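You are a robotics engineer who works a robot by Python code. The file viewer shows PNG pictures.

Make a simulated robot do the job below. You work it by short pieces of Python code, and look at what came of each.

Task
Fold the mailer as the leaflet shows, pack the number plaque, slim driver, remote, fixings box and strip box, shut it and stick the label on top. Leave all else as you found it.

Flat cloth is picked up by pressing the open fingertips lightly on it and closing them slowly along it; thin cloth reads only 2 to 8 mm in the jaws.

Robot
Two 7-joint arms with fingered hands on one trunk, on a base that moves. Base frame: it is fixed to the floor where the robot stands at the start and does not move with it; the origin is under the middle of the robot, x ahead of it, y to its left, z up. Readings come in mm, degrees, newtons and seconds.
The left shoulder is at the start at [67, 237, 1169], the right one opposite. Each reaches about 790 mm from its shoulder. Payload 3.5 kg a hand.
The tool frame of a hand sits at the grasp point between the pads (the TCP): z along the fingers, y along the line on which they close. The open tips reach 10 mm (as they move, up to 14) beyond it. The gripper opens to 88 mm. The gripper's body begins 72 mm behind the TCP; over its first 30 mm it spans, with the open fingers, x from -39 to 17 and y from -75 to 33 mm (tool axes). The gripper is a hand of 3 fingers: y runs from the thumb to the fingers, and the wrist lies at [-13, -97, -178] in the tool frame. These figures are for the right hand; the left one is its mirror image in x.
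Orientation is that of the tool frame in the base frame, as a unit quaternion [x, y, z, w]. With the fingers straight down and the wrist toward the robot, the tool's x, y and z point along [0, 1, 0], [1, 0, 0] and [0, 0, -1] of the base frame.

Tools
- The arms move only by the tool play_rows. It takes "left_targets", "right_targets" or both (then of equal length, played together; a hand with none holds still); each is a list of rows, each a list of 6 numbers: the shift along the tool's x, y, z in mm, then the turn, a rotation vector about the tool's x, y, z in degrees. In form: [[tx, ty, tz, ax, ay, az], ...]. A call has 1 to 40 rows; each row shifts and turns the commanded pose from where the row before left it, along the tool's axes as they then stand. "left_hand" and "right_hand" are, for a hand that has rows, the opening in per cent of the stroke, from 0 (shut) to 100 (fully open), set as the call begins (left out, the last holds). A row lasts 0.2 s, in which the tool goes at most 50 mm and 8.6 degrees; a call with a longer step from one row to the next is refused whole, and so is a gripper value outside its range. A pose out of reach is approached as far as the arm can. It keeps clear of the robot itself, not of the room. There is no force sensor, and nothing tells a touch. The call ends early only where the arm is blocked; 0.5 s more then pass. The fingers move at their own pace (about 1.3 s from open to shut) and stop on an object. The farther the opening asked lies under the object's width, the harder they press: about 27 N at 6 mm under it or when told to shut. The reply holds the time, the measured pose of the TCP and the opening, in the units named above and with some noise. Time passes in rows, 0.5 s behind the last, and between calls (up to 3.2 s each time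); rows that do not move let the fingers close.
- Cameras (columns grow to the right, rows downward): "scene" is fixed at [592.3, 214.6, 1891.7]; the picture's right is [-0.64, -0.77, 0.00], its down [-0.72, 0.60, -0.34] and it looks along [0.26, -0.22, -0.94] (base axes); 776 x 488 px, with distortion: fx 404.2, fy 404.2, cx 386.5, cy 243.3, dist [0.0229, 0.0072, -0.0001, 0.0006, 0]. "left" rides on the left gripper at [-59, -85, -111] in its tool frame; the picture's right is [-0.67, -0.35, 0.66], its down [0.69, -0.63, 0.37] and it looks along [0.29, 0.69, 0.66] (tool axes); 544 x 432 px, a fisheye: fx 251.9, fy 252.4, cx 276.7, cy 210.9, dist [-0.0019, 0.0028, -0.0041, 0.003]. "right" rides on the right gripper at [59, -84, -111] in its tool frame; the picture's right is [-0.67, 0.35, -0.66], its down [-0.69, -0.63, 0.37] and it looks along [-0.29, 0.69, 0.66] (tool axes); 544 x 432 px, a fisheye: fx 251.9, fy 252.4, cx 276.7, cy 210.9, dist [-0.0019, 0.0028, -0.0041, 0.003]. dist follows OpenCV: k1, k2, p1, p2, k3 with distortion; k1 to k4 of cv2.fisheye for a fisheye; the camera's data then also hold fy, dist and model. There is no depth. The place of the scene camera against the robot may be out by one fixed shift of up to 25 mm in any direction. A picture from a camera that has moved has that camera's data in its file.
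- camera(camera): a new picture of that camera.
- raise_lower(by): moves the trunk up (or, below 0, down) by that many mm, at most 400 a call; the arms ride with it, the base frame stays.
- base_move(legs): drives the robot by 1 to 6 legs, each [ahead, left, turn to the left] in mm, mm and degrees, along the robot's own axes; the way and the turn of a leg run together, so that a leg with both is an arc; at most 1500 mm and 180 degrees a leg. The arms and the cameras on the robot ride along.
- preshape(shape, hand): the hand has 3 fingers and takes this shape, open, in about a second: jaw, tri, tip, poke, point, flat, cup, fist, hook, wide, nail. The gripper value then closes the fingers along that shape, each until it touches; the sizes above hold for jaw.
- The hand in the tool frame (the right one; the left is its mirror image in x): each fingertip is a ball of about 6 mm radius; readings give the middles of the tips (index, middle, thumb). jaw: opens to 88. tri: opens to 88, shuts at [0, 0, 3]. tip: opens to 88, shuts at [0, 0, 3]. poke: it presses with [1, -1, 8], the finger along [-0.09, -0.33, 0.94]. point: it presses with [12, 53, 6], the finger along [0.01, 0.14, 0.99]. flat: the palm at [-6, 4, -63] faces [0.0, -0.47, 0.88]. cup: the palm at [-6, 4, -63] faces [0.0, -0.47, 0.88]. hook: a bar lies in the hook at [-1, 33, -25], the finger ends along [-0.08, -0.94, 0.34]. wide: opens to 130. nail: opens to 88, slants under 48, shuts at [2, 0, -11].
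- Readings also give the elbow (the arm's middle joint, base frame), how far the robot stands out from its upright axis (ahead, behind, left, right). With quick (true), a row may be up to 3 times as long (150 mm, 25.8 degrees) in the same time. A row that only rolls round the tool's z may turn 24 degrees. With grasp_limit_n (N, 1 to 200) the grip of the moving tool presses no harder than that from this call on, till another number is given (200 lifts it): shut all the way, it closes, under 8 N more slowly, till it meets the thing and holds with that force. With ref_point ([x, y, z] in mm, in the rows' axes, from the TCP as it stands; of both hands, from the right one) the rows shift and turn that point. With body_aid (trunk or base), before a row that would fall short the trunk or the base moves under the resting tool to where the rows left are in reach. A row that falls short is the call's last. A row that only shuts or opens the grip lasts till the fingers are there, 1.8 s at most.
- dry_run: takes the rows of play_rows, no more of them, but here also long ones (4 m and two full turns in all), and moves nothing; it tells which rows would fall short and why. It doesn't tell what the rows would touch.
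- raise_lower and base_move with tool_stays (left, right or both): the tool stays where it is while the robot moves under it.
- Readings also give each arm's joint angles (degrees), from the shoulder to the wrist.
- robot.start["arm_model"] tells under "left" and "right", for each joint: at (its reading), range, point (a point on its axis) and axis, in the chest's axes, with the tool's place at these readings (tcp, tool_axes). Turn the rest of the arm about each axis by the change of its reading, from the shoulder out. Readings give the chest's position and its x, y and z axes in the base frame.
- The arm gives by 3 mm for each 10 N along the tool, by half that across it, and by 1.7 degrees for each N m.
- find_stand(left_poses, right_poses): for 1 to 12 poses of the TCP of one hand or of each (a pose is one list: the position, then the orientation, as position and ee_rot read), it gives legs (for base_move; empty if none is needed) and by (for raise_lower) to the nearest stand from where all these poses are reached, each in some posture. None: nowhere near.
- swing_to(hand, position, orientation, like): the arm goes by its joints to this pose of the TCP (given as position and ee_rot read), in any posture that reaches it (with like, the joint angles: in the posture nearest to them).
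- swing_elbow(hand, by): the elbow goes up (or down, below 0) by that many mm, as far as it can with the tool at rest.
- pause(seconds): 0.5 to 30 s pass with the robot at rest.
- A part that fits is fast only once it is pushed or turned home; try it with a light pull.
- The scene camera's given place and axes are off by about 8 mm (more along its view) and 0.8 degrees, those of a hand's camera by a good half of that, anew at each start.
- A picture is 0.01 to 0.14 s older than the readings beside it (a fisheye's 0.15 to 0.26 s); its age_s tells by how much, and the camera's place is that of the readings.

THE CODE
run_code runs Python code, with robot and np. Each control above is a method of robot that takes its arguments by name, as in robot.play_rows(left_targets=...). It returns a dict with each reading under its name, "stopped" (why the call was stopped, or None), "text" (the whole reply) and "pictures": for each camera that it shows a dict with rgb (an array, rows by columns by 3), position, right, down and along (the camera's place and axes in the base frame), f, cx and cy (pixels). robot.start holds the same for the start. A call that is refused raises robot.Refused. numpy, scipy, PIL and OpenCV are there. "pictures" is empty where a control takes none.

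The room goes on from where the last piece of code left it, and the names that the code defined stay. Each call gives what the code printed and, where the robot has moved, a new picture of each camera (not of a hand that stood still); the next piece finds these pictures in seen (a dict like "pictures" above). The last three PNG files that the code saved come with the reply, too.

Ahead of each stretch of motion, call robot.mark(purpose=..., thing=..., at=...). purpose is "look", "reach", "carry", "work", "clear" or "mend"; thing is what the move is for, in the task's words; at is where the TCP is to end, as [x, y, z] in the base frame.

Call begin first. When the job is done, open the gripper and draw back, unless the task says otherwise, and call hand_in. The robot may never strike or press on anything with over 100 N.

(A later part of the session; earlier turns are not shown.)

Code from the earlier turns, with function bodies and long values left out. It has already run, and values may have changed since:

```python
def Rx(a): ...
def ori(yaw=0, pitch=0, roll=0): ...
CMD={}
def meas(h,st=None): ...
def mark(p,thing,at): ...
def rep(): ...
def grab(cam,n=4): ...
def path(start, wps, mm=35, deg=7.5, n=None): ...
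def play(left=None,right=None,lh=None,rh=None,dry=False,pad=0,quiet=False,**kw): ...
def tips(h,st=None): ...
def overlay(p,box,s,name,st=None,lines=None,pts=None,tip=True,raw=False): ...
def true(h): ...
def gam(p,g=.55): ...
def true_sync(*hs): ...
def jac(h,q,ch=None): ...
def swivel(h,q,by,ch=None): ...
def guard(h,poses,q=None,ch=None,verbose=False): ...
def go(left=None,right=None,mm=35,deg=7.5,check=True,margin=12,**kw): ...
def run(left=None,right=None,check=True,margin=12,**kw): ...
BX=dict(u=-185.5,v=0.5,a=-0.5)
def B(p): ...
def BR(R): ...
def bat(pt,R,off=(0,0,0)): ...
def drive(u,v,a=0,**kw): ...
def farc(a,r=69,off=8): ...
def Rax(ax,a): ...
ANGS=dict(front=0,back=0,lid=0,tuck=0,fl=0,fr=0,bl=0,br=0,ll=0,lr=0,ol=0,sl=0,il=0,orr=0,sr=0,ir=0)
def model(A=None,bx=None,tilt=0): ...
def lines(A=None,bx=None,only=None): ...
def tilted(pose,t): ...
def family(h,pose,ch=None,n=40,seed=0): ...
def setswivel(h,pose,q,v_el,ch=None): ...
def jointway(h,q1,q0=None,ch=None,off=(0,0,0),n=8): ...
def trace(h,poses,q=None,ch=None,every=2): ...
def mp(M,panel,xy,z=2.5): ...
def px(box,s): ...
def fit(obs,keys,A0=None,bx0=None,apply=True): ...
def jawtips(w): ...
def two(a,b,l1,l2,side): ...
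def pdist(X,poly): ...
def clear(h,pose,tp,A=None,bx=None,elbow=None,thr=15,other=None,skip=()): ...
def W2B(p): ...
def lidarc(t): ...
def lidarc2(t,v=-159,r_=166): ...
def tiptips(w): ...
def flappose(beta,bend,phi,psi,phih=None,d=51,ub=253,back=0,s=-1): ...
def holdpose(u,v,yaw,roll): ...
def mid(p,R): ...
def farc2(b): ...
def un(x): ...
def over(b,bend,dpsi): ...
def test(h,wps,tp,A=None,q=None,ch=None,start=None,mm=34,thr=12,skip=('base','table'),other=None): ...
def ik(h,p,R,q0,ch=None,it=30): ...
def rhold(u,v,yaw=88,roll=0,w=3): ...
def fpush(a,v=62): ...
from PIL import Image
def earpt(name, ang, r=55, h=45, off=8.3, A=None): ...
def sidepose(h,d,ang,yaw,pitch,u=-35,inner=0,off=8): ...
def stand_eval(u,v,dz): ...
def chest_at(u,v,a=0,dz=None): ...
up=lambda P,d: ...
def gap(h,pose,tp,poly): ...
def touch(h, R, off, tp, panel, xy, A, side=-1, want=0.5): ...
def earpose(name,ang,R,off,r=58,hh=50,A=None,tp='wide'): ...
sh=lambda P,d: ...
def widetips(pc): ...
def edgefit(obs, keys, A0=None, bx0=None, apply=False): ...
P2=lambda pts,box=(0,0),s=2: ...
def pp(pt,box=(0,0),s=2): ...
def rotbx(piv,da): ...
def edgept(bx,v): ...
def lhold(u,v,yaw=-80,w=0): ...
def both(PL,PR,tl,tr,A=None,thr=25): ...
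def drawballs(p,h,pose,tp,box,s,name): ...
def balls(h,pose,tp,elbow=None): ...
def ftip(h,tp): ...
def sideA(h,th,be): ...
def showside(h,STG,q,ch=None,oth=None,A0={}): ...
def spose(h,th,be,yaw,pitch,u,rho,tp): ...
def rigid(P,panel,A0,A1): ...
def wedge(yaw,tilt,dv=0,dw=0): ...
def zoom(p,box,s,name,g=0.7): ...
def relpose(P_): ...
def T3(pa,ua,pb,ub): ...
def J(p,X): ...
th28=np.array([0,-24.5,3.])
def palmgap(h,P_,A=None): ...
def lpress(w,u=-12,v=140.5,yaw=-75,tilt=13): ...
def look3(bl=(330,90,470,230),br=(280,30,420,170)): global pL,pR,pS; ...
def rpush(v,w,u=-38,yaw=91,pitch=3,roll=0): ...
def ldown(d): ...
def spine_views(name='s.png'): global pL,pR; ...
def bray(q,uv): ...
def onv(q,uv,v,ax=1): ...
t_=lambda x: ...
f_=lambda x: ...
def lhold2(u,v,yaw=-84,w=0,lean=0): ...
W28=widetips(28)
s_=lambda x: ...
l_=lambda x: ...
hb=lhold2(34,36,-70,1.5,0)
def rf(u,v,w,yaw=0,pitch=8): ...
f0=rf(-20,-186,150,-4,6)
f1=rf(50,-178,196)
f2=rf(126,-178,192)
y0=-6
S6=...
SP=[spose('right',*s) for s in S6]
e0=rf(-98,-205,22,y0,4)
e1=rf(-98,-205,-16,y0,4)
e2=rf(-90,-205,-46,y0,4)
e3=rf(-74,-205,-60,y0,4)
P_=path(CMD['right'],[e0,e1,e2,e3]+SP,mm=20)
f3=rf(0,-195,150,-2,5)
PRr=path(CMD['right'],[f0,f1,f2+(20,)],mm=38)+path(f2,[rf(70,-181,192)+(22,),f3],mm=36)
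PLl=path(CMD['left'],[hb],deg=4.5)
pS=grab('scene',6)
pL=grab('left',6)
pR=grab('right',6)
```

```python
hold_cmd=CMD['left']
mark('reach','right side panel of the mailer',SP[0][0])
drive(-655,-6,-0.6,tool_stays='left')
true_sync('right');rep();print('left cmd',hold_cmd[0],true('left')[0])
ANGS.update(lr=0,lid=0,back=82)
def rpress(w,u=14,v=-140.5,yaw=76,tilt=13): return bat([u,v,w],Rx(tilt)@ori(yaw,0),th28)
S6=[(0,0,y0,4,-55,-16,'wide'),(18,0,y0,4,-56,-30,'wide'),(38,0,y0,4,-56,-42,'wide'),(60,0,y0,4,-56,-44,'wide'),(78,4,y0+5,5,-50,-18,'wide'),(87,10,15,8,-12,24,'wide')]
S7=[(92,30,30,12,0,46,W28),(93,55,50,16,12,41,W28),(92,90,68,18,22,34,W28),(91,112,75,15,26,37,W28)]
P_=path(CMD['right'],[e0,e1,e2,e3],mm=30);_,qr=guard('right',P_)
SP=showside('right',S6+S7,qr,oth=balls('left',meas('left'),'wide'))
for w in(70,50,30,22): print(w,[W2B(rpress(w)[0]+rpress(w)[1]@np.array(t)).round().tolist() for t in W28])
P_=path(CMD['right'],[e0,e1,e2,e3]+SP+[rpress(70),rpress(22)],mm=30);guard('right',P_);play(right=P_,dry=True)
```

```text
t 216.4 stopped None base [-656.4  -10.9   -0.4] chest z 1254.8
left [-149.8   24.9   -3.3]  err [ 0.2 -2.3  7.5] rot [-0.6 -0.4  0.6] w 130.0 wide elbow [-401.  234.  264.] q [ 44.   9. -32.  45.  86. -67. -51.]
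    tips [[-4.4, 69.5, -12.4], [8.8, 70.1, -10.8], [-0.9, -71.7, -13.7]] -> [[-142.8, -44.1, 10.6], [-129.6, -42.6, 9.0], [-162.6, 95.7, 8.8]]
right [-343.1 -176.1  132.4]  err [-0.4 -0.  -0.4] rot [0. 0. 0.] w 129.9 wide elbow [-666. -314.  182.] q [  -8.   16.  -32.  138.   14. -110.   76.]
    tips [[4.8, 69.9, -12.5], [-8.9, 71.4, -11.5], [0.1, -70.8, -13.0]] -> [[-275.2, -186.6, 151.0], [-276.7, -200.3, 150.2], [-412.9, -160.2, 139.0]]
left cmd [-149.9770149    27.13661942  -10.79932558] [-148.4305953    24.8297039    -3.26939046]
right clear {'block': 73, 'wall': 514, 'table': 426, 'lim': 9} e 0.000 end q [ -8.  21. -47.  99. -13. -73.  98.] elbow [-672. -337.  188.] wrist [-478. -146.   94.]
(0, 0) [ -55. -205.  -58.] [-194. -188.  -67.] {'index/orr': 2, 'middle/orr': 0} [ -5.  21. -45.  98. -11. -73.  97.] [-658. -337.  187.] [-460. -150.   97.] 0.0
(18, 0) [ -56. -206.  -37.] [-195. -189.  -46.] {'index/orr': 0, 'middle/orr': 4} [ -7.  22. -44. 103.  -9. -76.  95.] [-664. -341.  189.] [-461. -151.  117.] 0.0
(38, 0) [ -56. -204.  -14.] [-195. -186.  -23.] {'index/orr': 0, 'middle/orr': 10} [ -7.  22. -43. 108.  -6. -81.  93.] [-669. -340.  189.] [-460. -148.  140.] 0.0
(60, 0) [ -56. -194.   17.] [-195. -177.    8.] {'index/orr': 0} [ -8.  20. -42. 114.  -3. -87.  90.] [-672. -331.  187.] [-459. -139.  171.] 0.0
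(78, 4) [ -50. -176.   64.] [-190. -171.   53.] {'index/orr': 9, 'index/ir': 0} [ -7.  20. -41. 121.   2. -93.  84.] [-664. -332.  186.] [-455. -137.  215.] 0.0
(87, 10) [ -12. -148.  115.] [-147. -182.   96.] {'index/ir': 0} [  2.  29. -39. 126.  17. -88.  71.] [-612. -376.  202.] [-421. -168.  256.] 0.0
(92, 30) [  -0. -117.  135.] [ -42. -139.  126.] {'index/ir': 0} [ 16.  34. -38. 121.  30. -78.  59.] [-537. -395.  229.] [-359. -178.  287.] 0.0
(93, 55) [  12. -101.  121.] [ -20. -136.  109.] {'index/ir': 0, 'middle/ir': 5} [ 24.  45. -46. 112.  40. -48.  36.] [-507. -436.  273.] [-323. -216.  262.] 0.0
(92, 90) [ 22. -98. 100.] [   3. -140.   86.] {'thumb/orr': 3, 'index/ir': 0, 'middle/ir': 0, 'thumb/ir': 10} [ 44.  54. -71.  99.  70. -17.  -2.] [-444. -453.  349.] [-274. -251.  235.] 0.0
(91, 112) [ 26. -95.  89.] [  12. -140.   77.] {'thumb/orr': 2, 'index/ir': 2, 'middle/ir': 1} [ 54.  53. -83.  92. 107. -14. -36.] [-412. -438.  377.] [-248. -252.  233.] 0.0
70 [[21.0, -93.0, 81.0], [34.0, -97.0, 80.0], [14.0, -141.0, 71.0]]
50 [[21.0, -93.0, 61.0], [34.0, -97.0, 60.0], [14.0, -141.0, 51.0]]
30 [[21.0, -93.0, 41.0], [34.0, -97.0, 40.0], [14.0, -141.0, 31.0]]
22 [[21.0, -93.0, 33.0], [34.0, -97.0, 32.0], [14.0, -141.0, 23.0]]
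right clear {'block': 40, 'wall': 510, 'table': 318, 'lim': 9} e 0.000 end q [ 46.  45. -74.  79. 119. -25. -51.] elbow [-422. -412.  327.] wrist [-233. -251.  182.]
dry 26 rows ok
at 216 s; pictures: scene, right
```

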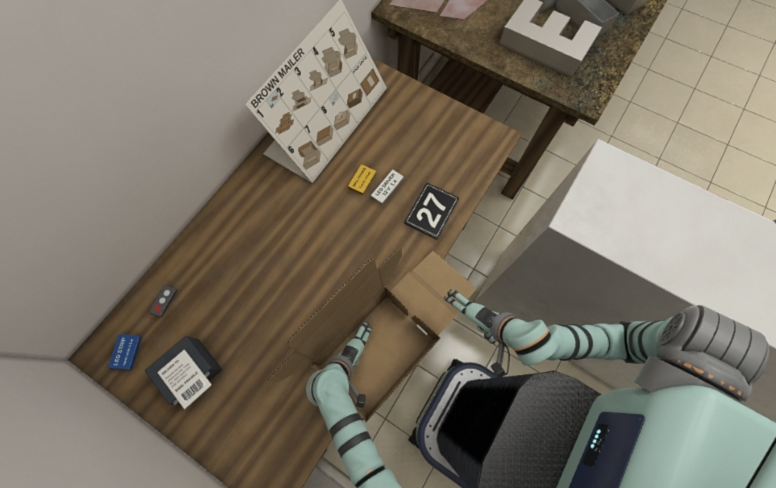

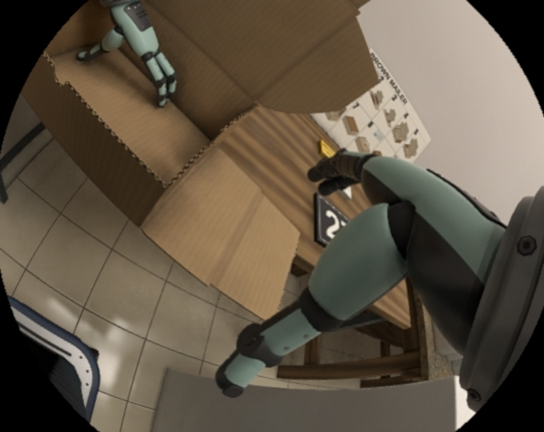

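```python
for p6,p7,p8,p9 in((9,9,9,10),(6,5,5,7)):
    S6[-1]=(87,10,12,6,-14,24,'wide')
    S7=[(92,30,27,p6,0,46,W28),(93,55,48,p7,12,41,W28),(92,90,68,p8,22,34,W28),(91,112,76,p9,26,37,W28)]
    SP=showside('right',S6[-2:]+S7,ik('right',*spose('right',*S6[3]),qr,None,60)[0],oth=balls('left',meas('left'),'wide'))
    SP=[spose('right',*s) for s in S6+S7]
    P_=path(CMD['right'],[e0,e1,e2,e3]+SP+[rpress(66,tilt=9),rpress(22)],mm=30);guard('right',P_)
```

```text
(78, 4) [ -50. -176.   64.] [-190. -171.   53.] {'index/orr': 9, 'index/ir': 0} [ -7.  20. -41. 121.   2. -92.  84.] [-665. -331.  186.] [-455. -137.  215.] 0.0
(87, 10) [ -14. -149.  115.] [-152. -176.  101.] {'index/ir': 0} [  2.  24. -37. 126.  18. -94.  72.] [-617. -355.  193.] [-419. -159.  263.] 0.0
(92, 30) [  -0. -118.  136.] [ -44. -138.  129.] {'index/ir': 0} [ 16.  29. -35. 121.  33. -86.  60.] [-540. -373.  216.] [-354. -168.  295.] 0.0
(93, 55) [  12. -101.  121.] [ -22. -135.  114.] {'index/ir': 0, 'middle/ir': 5} [ 23.  39. -40. 112.  48. -64.  36.] [-504. -413.  256.] [-312. -201.  281.] 0.0
(92, 90) [ 22. -98. 100.] [   2. -141.   93.] {'thumb/orr': 6, 'index/ir': 0, 'middle/ir': 0, 'thumb/ir': 9} [ 33.  45. -49.  99.  74. -47.  -0.] [-466. -430.  298.] [-262. -232.  260.] 0.0
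(91, 112) [ 26. -95.  89.] [  12. -141.   82.] {'thumb/orr': 3, 'index/ir': 2, 'middle/ir': 1} [ 36.  45. -52.  92.  89. -45. -20.] [-453. -424.  303.] [-240. -241.  246.] 0.0
right clear {'block': 47, 'wall': 510, 'table': 301, 'lim': 9} e 0.001 end q [ 33.  38. -51.  78. 102. -42. -40.] elbow [-460. -400.  276.] wrist [-233. -251.  182.]
(78, 4) [ -50. -176.   64.] [-190. -171.   53.] {'index/orr': 9, 'index/ir': 0} [ -7.  20. -41. 121.   2. -92.  84.] [-665. -331.  186.] [-455. -137.  215.] 0.0
(87, 10) [ -14. -149.  115.] [-152. -176.  101.] {'index/ir': 0} [  2.  24. -37. 126.  18. -94.  72.] [-617. -355.  193.] [-419. -159.  263.] 0.0
(92, 30) [  -0. -118.  136.] [ -44. -138.  131.] {'index/ir': 0} [ 17.  27. -34. 120.  37. -91.  59.] [-534. -365.  215.] [-346. -166.  303.] 0.0
(93, 55) [  12. -101.  121.] [ -22. -136.  118.] {'index/ir': 0, 'middle/ir': 5} [ 24.  36. -37. 111.  53. -73.  35.] [-499. -399.  249.] [-303. -194.  291.] 0.0
(92, 90) [ 22. -98. 100.] [   2. -142.   97.] {'thumb/orr': 7, 'index/ir': 0, 'middle/ir': 0} [ 31.  40. -42.  99.  74. -60.   2.] [-470. -413.  279.] [-255. -222.  270.] 0.0
(91, 112) [ 26. -95.  89.] [  12. -141.   84.] {'thumb/orr': 3, 'index/ir': 2, 'middle/ir': 1, 'thumb/ir': 10} [ 33.  40. -43.  92.  86. -57. -16.] [-462. -409.  281.] [-236. -233.  254.] 0.0
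right clear {'block': 52, 'wall': 510, 'table': 297, 'lim': 9} e 0.000 end q [ 29.  34. -42.  78.  97. -49. -39.] elbow [-475. -387.  256.] wrist [-233. -251.  182.]
at 216 s; pictures: none, as the robot has not moved
```

```python
mark('work','right outer side wall of the mailer',SP[5][0])
PRr=path(CMD['right'],[e0,e1,e2+(24,),e3+(20,),SP[0]+(20,)],mm=34)+path(SP[0],SP[1:6],mm=24)
run(right=PRr)
pS=grab('scene',6);pL=grab('left',6);pR=grab('right',6)
zoom(pS,(260,210,490,440),4.5,'s.png')
Image.fromarray(pL['rgb']).resize((1088,864),Image.LANCZOS).save('l.png')
Image.fromarray(pR['rgb']).resize((1088,864),Image.LANCZOS).save('r.png')
```

```text
right clear {'block': 58, 'wall': 509, 'table': 377, 'lim': 9} e 0.000 end q [  2.  24. -37. 126.  18. -94.  72.] elbow [-615. -356.  194.] wrist [-419. -159.  263.]
dry 17 rows ok
t 220.9 stopped None base [-656.2  -11.    -0.4] chest z 1254.9
left [-146.3   25.1   -2.9]  err [ 3.7 -2.   7.9] rot [-0.4 -0.4  0.5] w 129.7 wide elbow [-404.  236.  263.] q [ 44.  10. -32.  45.  85. -68. -50.]
    tips [[-6.4, 69.8, -13.2], [9.6, 70.2, -11.2], [-0.9, -70.6, -13.5]] -> [[-141.4, -44.6, 11.5], [-125.5, -42.4, 9.6], [-158.8, 94.8, 9.3]]
right [-303.  -144.2   95.7]  err [ 1.1 -0.2 -0.6] rot [ 0.3  0.3 -0.2] w 129.9 wide elbow [-614. -353.  190.] q [  1.  24. -37. 127.  18. -95.  72.]
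    tips [[4.5, 70.1, -12.8], [-8.9, 71.4, -11.5], [0.1, -70.8, -13.0]] -> [[-234.6, -138.9, 115.4], [-233.0, -152.3, 114.2], [-374.7, -145.0, 101.6]]
at 221 s; pictures: scene, right, s.png, l.png, r.png
```

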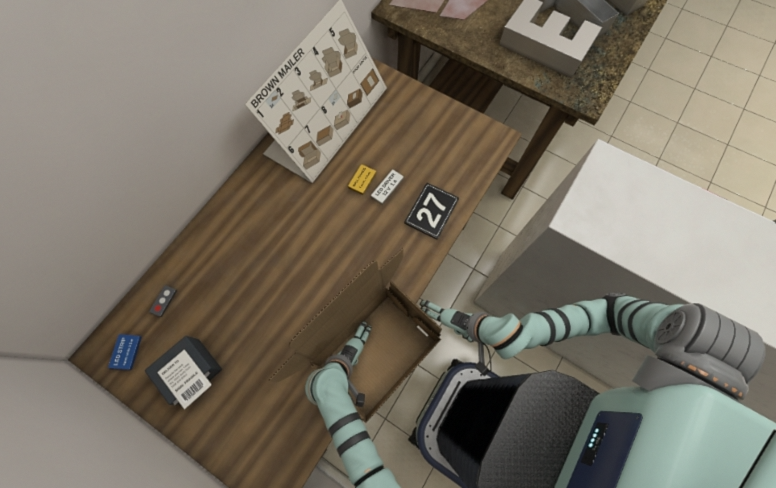

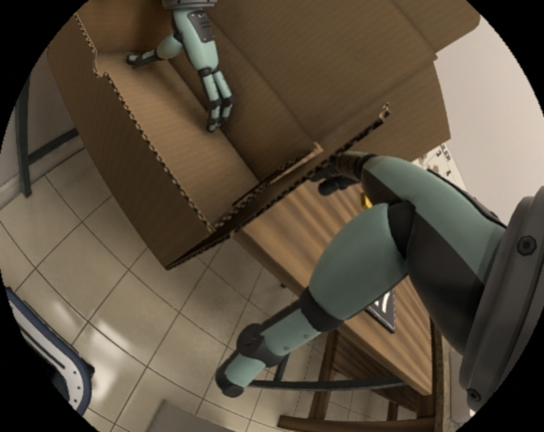

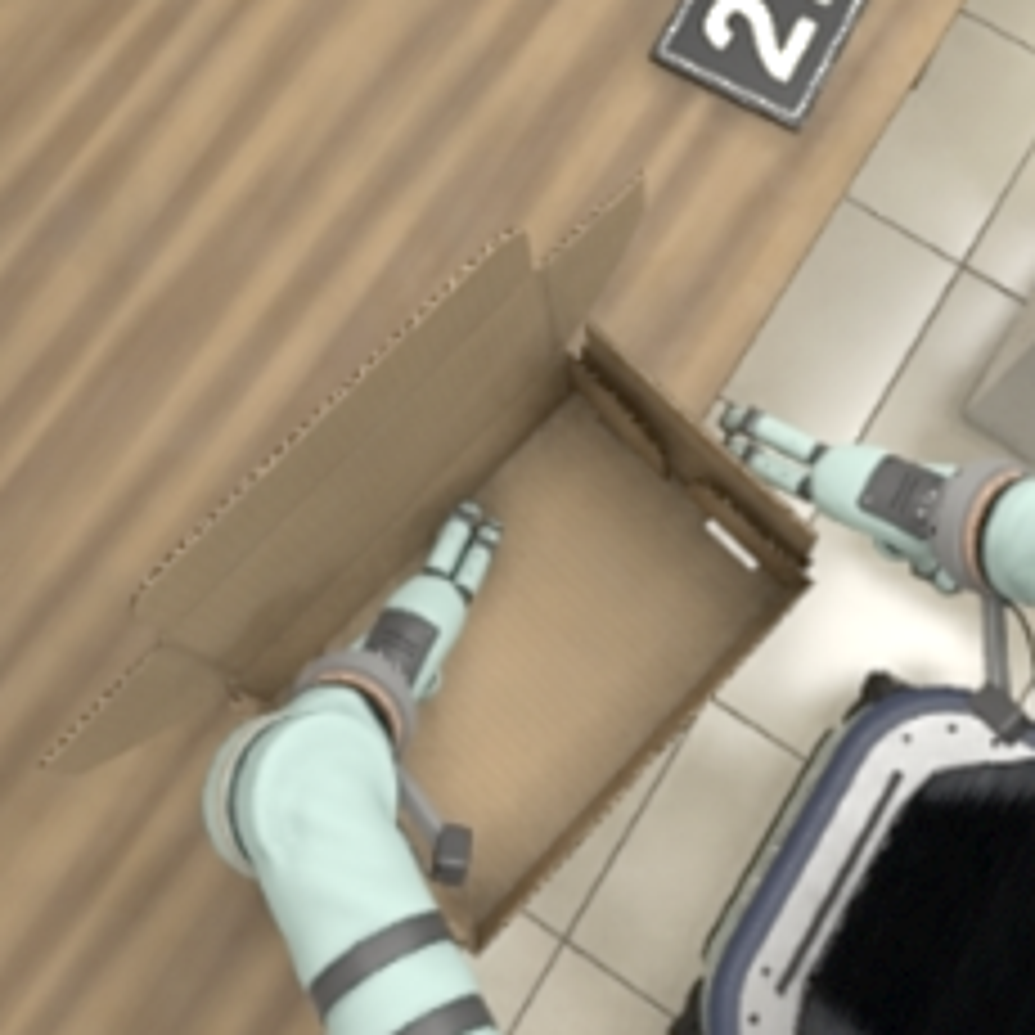

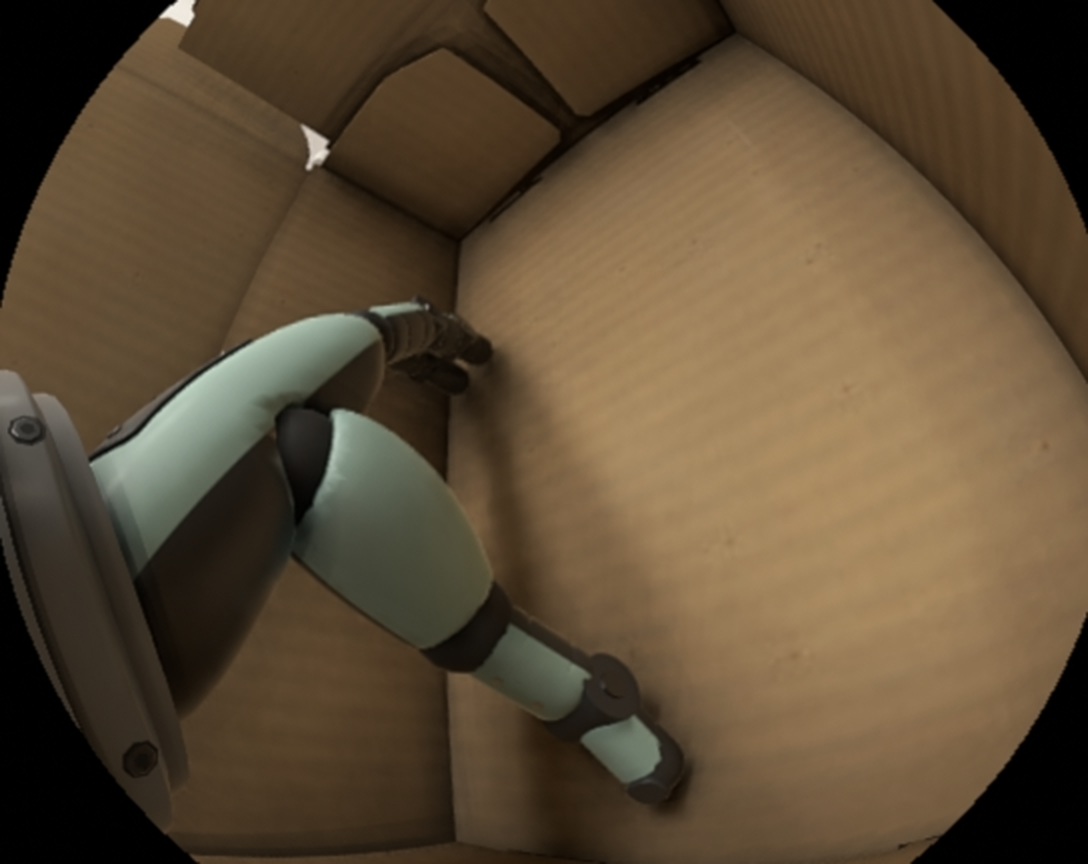

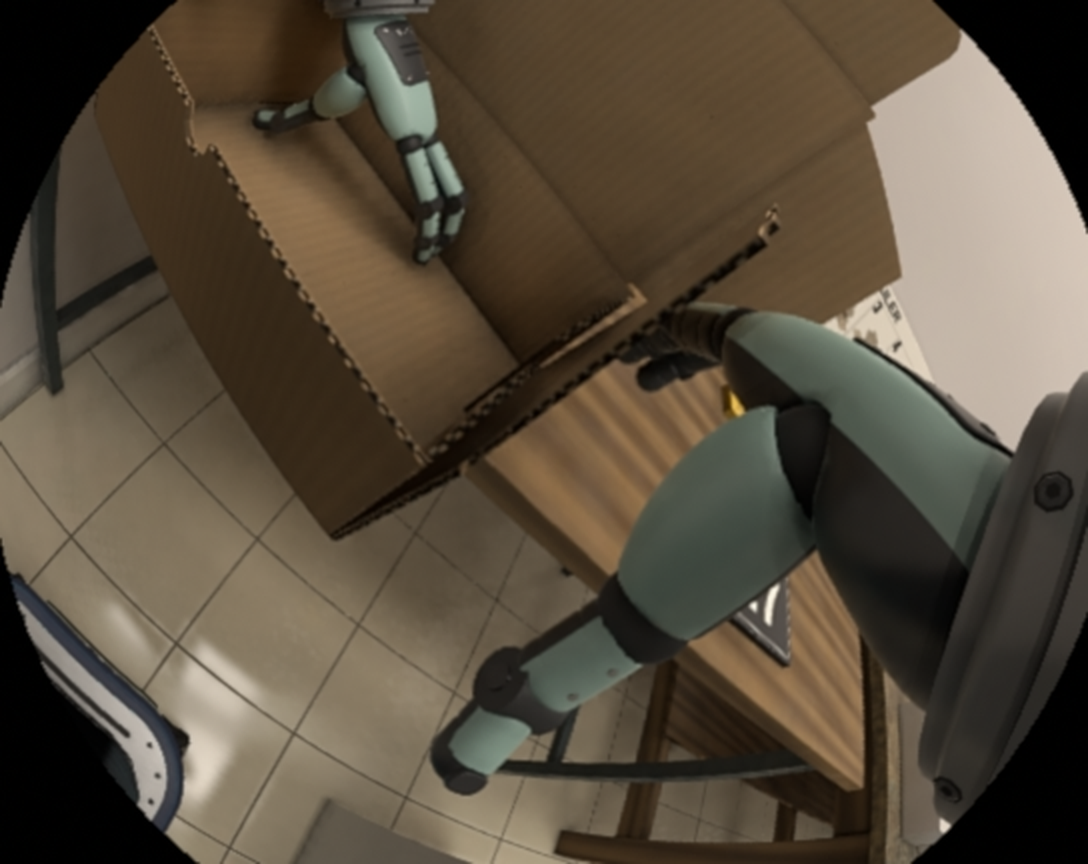

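```python
BX.update(v=BX['v']+2.5)
SP=[spose('right',*s) for s in S6+S7]
mark('work','right inner side wall of the mailer',SP[8][0])
PRr=path(CMD['right'],[SP[6]],n=7)+path(SP[6],[SP[7],SP[8]],mm=16,deg=6)
run(right=PRr,rh=28)
pS=grab('scene',6);pL=grab('left',6);pR=grab('right',6)
zoom(pS,(260,210,490,440),4.5,'s.png')
Image.fromarray(pL['rgb']).resize((1088,864),Image.LANCZOS).save('l.png')
Image.fromarray(pR['rgb']).resize((1088,864),Image.LANCZOS).save('r.png')
for h in('left','right'): print(h,[W2B(t).round(1).tolist() for t in tips(h)])
```

```text
right clear {'block': 53, 'wall': 532, 'table': 308, 'lim': 18} e 0.000 end q [ 31.  40. -42.  99.  74. -60.   2.] elbow [-470. -411.  277.] wrist [-255. -219.  270.]
dry 14 rows ok
t 224.2 stopped None base [-656.3  -10.9   -0.4] chest z 1254.8
left [-146.4   25.3   -2.9]  err [ 3.6 -1.8  7.9] rot [-0.4 -0.4  0.4] w 129.6 wide elbow [-407.  237.  265.] q [ 44.  10. -32.  45.  85. -68. -50.]
    tips [[-6.4, 69.8, -13.2], [9.6, 70.2, -11.2], [-2.6, -71.4, -13.6]] -> [[-141.6, -44.4, 11.5], [-125.7, -42.2, 9.6], [-160.5, 95.6, 9.4]]
right [-202.3 -117.9  103. ]  err [2.6 0.8 1.7] rot [ 0.5 -0.  -0.1] w 40.4 wide elbow [-470. -413.  273.] q [ 30.  40. -41. 100.  74. -61.   3.]
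    tips [[4.9, 31.8, 2.7], [-9.6, 21.9, 3.1], [-0.3, -24.7, 1.9]] -> [[-188.9, -88.5, 103.3], [-182.1, -104.7, 101.9], [-215.4, -138.5, 98.7]]
left [[58.8, -34.3, 11.5], [74.0, -29.1, 9.6], [13.3, 99.4, 9.4]]
right [[20.9, -86.7, 103.3], [30.6, -101.3, 101.9], [4.5, -140.9, 98.7]]
at 225 s; pictures: scene, right, s.png, l.png, r.png
```

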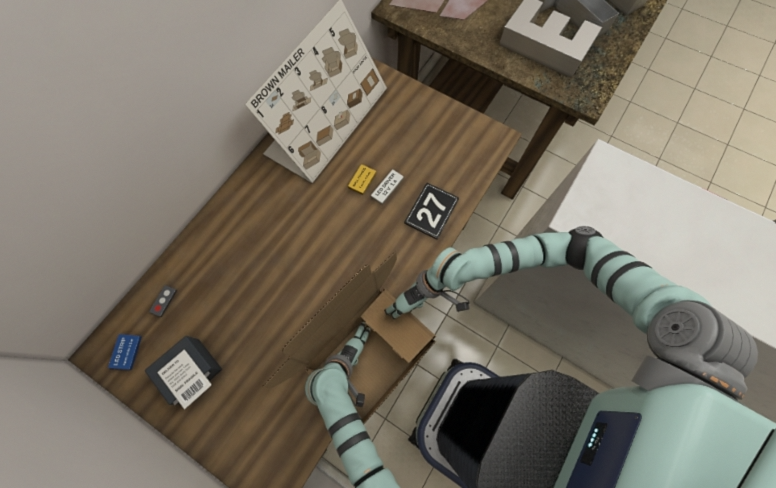

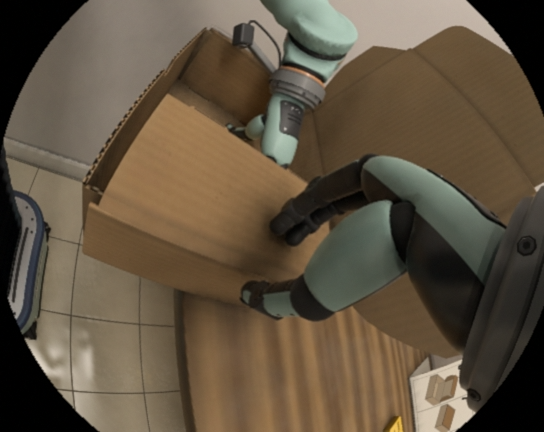

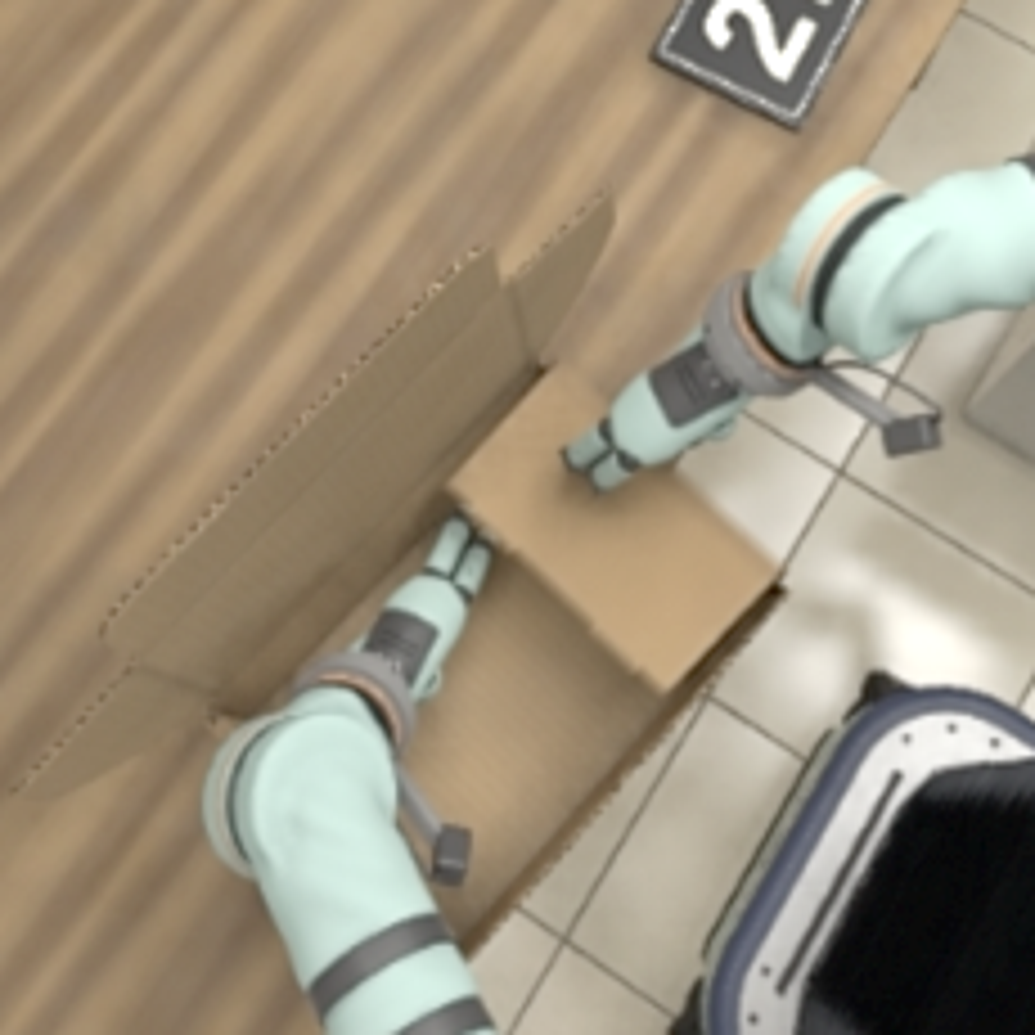

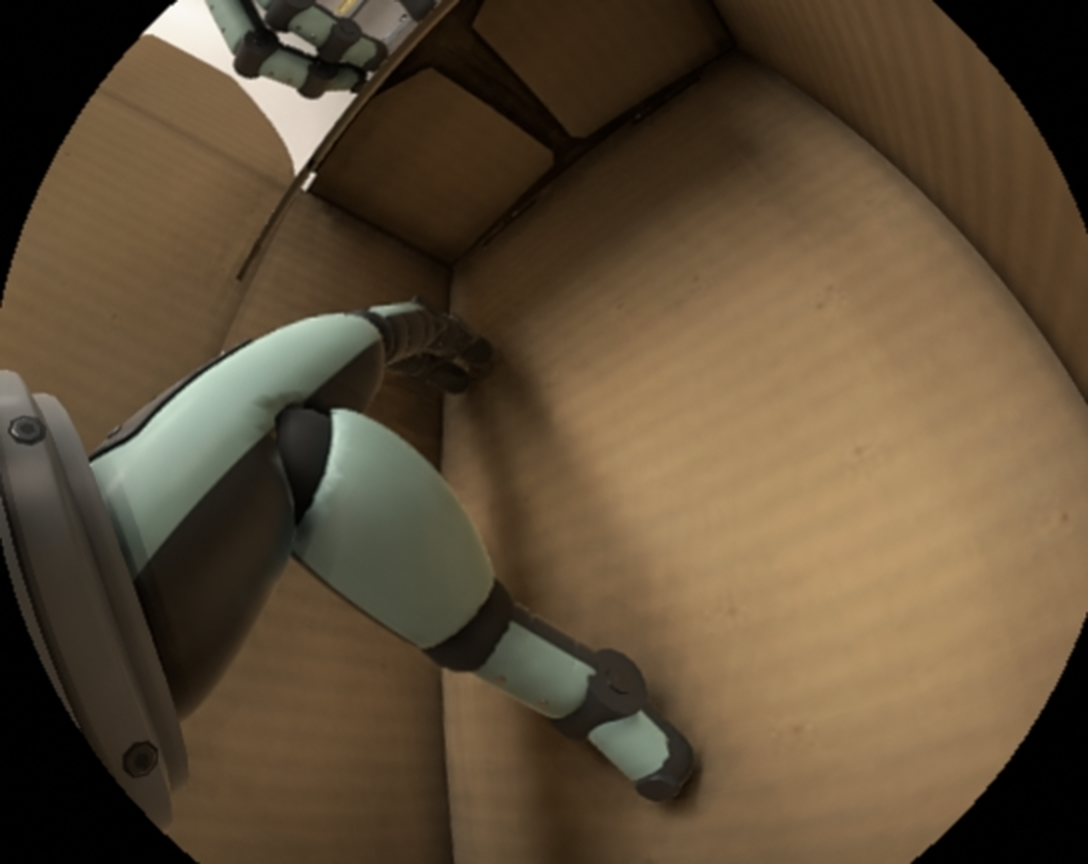

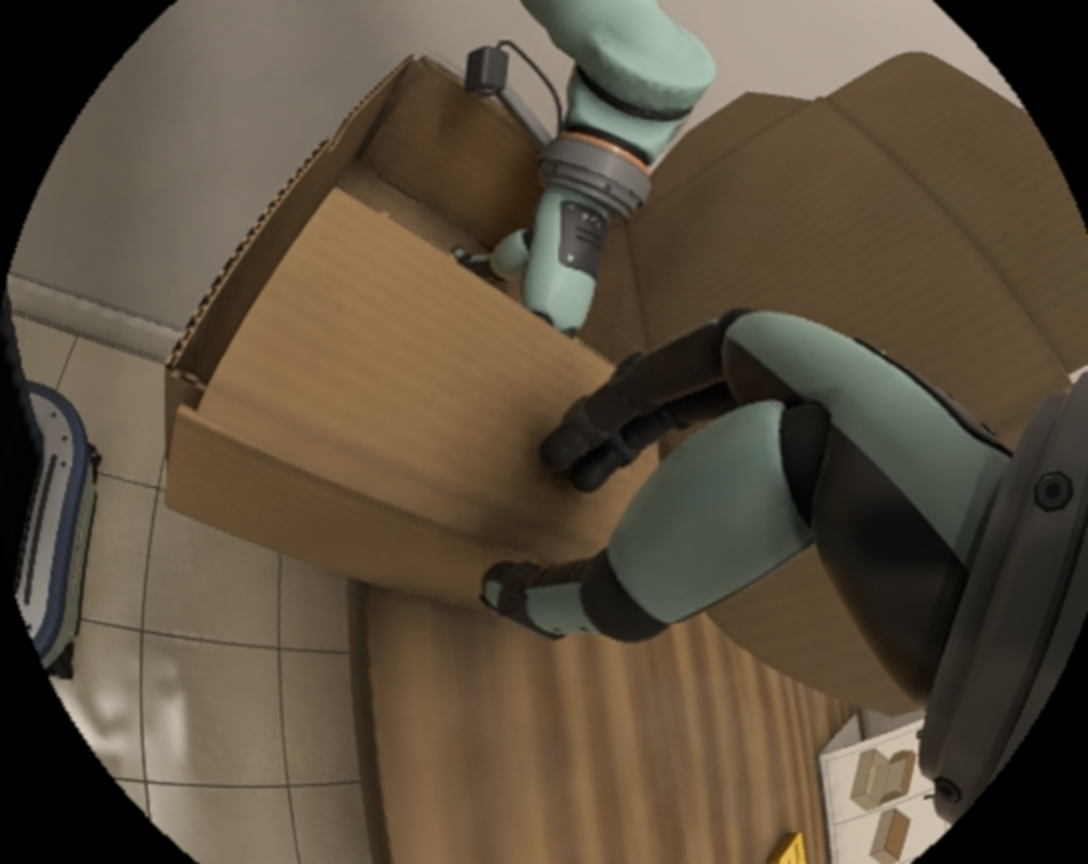

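```python
s_=lambda x:pp(x,(260,210),4.5);l_=lambda x:pp(x,(0,0),2);r_=l_
obs=[(pS,'ir',(81,-314),s_((446,488))),(pS,'ir',(-81,-314),s_((663,691))),(pS,'lid',(343.5,122),s_((135,668))),(pS,'lid',(343.5,-122),s_((505,285))),(pS,'front',(-174,-129.5),s_((786,591))),
(pL,'base',(86.5,-129.5),l_((452,267))),(pL,'base',(-86.5,-129.5),l_((735,47))),(pL,'back',(174.5,-129.5),l_((303,190))),(pL,'ir',(81,-314),l_((240,279))),
(pR,'orr',(-87,-221),r_((180,405))),(pR,'orr',(-87,-133),r_((167,503))),(pR,'front',(-174,-129.5),r_((168,367))),(pR,'front',(-174,129.5),r_((415,56))),(pR,'ir',(-81,-314),r_((335,187))),(pR,'ir',(-83,-228.5),r_((206,385)))]
A_,b_=fit(obs,['u','v','a','front','back','lid','orr','sr','ir'],A0=dict(orr=90,sr=45,ir=45),apply=True)
for h in('left','right'): print(h,[W2B(t).round(1).tolist() for t in tips(h)])
overlay(pR,(70,10,330,320),3.2,'r.png',lines=[v for k,v in model().items() if k[0]!='T'])
zoom(pR,(70,165,150,235),12,'s.png')
```

```text
{'u': -187.7, 'v': 14.0, 'a': -10.8, 'front': 84.4, 'back': 82.4, 'lid': 6.6, 'orr': 86.9, 'sr': 76.8, 'ir': 14.6} res [ 1.2 -1.1  1.1  0.4 -0.2 -0.2  1.6 -0.5  0.9  0.4  0.3  0.1  5.2 -1.8 -2.7 -0.5 -1.5 -0.2  1.  -0.7 -0.8 -0.1  0.5 -0.1 -0.7  0.1 -1.5  1.   1.1  0.9]
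left [[56.3, -48.7, 11.5], [71.5, -43.6, 9.6], [11.4, 85.2, 9.4]]
right [[18.1, -101.0, 103.3], [27.8, -115.6, 101.9], [1.4, -155.0, 98.7]]
at 225 s; pictures: r.png, s.png
```

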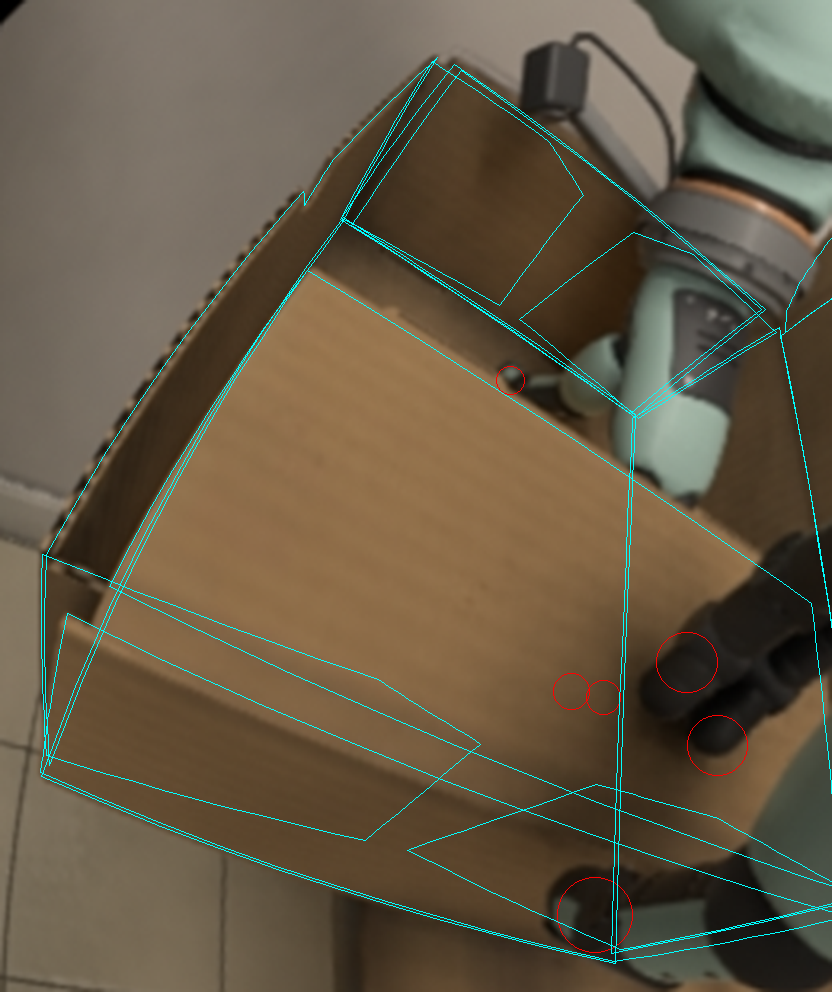

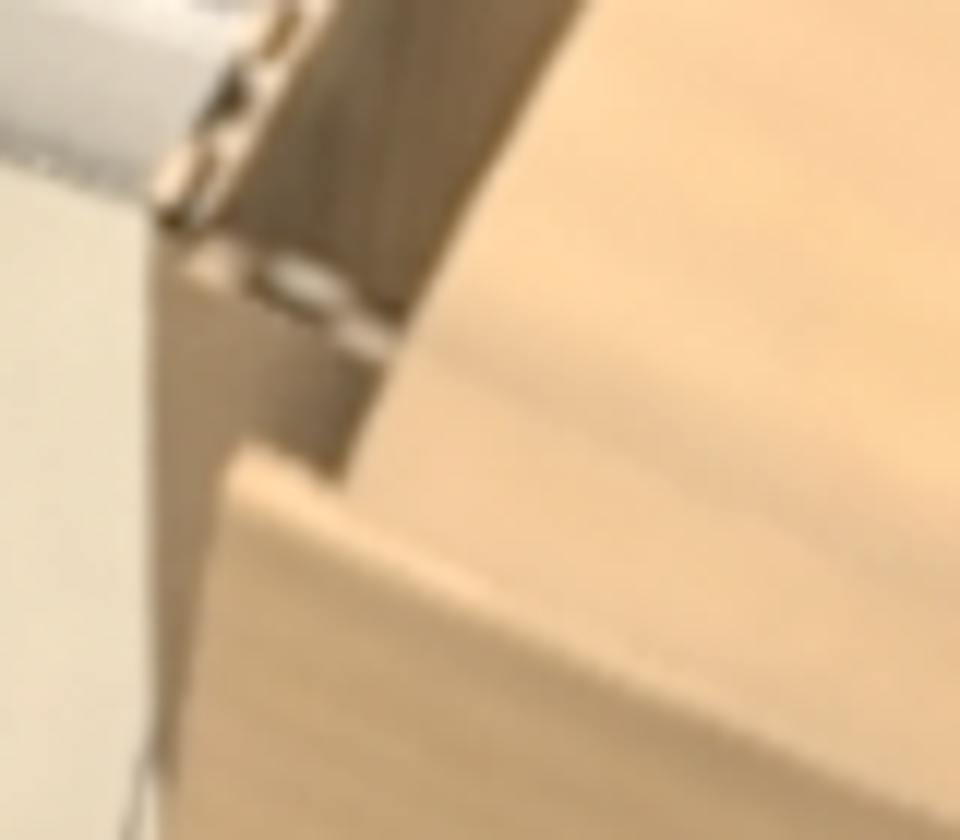

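```python
cl=CMD['left'];Lh=(cl[0]+BR(np.eye(3))@[-6,13,1],cl[1])
wps=[rpress(80,u=8,v=-145,yaw=74,tilt=7),rpress(62,u=10,v=-141,yaw=78,tilt=9),rpress(38,u=12,yaw=80,tilt=12)]
mark('work','right inner side wall of the mailer',wps[-1][0])
run(left=path(cl,[Lh],mm=7),right=[CMD['right']]+path(CMD['right'],wps,mm=12,deg=5))
pS=grab('scene',6);pL=grab('left',6);pR=grab('right',6)
zoom(pS,(260,210,490,440),4.5,'s.png')
Image.fromarray(pL['rgb']).resize((1088,864),Image.LANCZOS).save('l.png')
Image.fromarray(pR['rgb']).resize((1088,864),Image.LANCZOS).save('r.png')
for h in('left','right'): print(h,[W2B(t).round(1).tolist() for t in tips(h)])
```

```text
left clear {'block': 648, 'wall': 123, 'table': 258, 'lim': 31} e 0.000 end q [ 43.  10. -32.  44.  86. -68. -53.] elbow [-408.  241.  263.] wrist [-156.  141.  167.]
right clear {'block': 71, 'wall': 592, 'table': 290, 'lim': 44} e 0.000 end q [ 31.  32. -40.  79.  95. -55. -37.] elbow [-466. -376.  256.] wrist [-223. -234.  200.]
dry 7 rows ok
t 226.9 stopped None base [-656.2  -11.    -0.4] chest z 1252.9
left [-152.1   39.1   -3.3]  err [ 1.4 -2.   6.5] rot [-0.4 -0.3  0.5] w 129.6 wide elbow [-409.  249.  257.] q [ 41.  12. -32.  50.  86. -69. -49.]
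    tips [[-6.4, 69.8, -13.2], [9.6, 70.2, -11.2], [-3.2, -70.9, -13.2]] -> [[-147.1, -30.6, 11.1], [-131.2, -28.4, 9.1], [-166.9, 108.7, 8.6]]
right [-191.6 -104.7   48.9]  err [ 2.3 -0.2  2.9] rot [ 0.1 -0.3 -0.2] w 38.5 wide elbow [-467. -382.  256.] q [ 30.  33. -40.  81.  94. -55. -35.]
    tips [[4.6, 23.8, 3.5], [-9.9, 24.7, 3.1], [-0.3, -26.0, 1.6]] -> [[-187.3, -80.6, 50.5], [-173.4, -85.0, 50.7], [-200.4, -128.1, 41.9]]
left [[48.3, -36.2, 11.1], [63.4, -31.1, 9.1], [2.7, 96.9, 8.6]]
right [[18.2, -92.9, 50.5], [32.7, -94.6, 50.7], [14.2, -142.1, 41.9]]
at 227 s; pictures: scene, right, left, s.png, l.png, r.png
```

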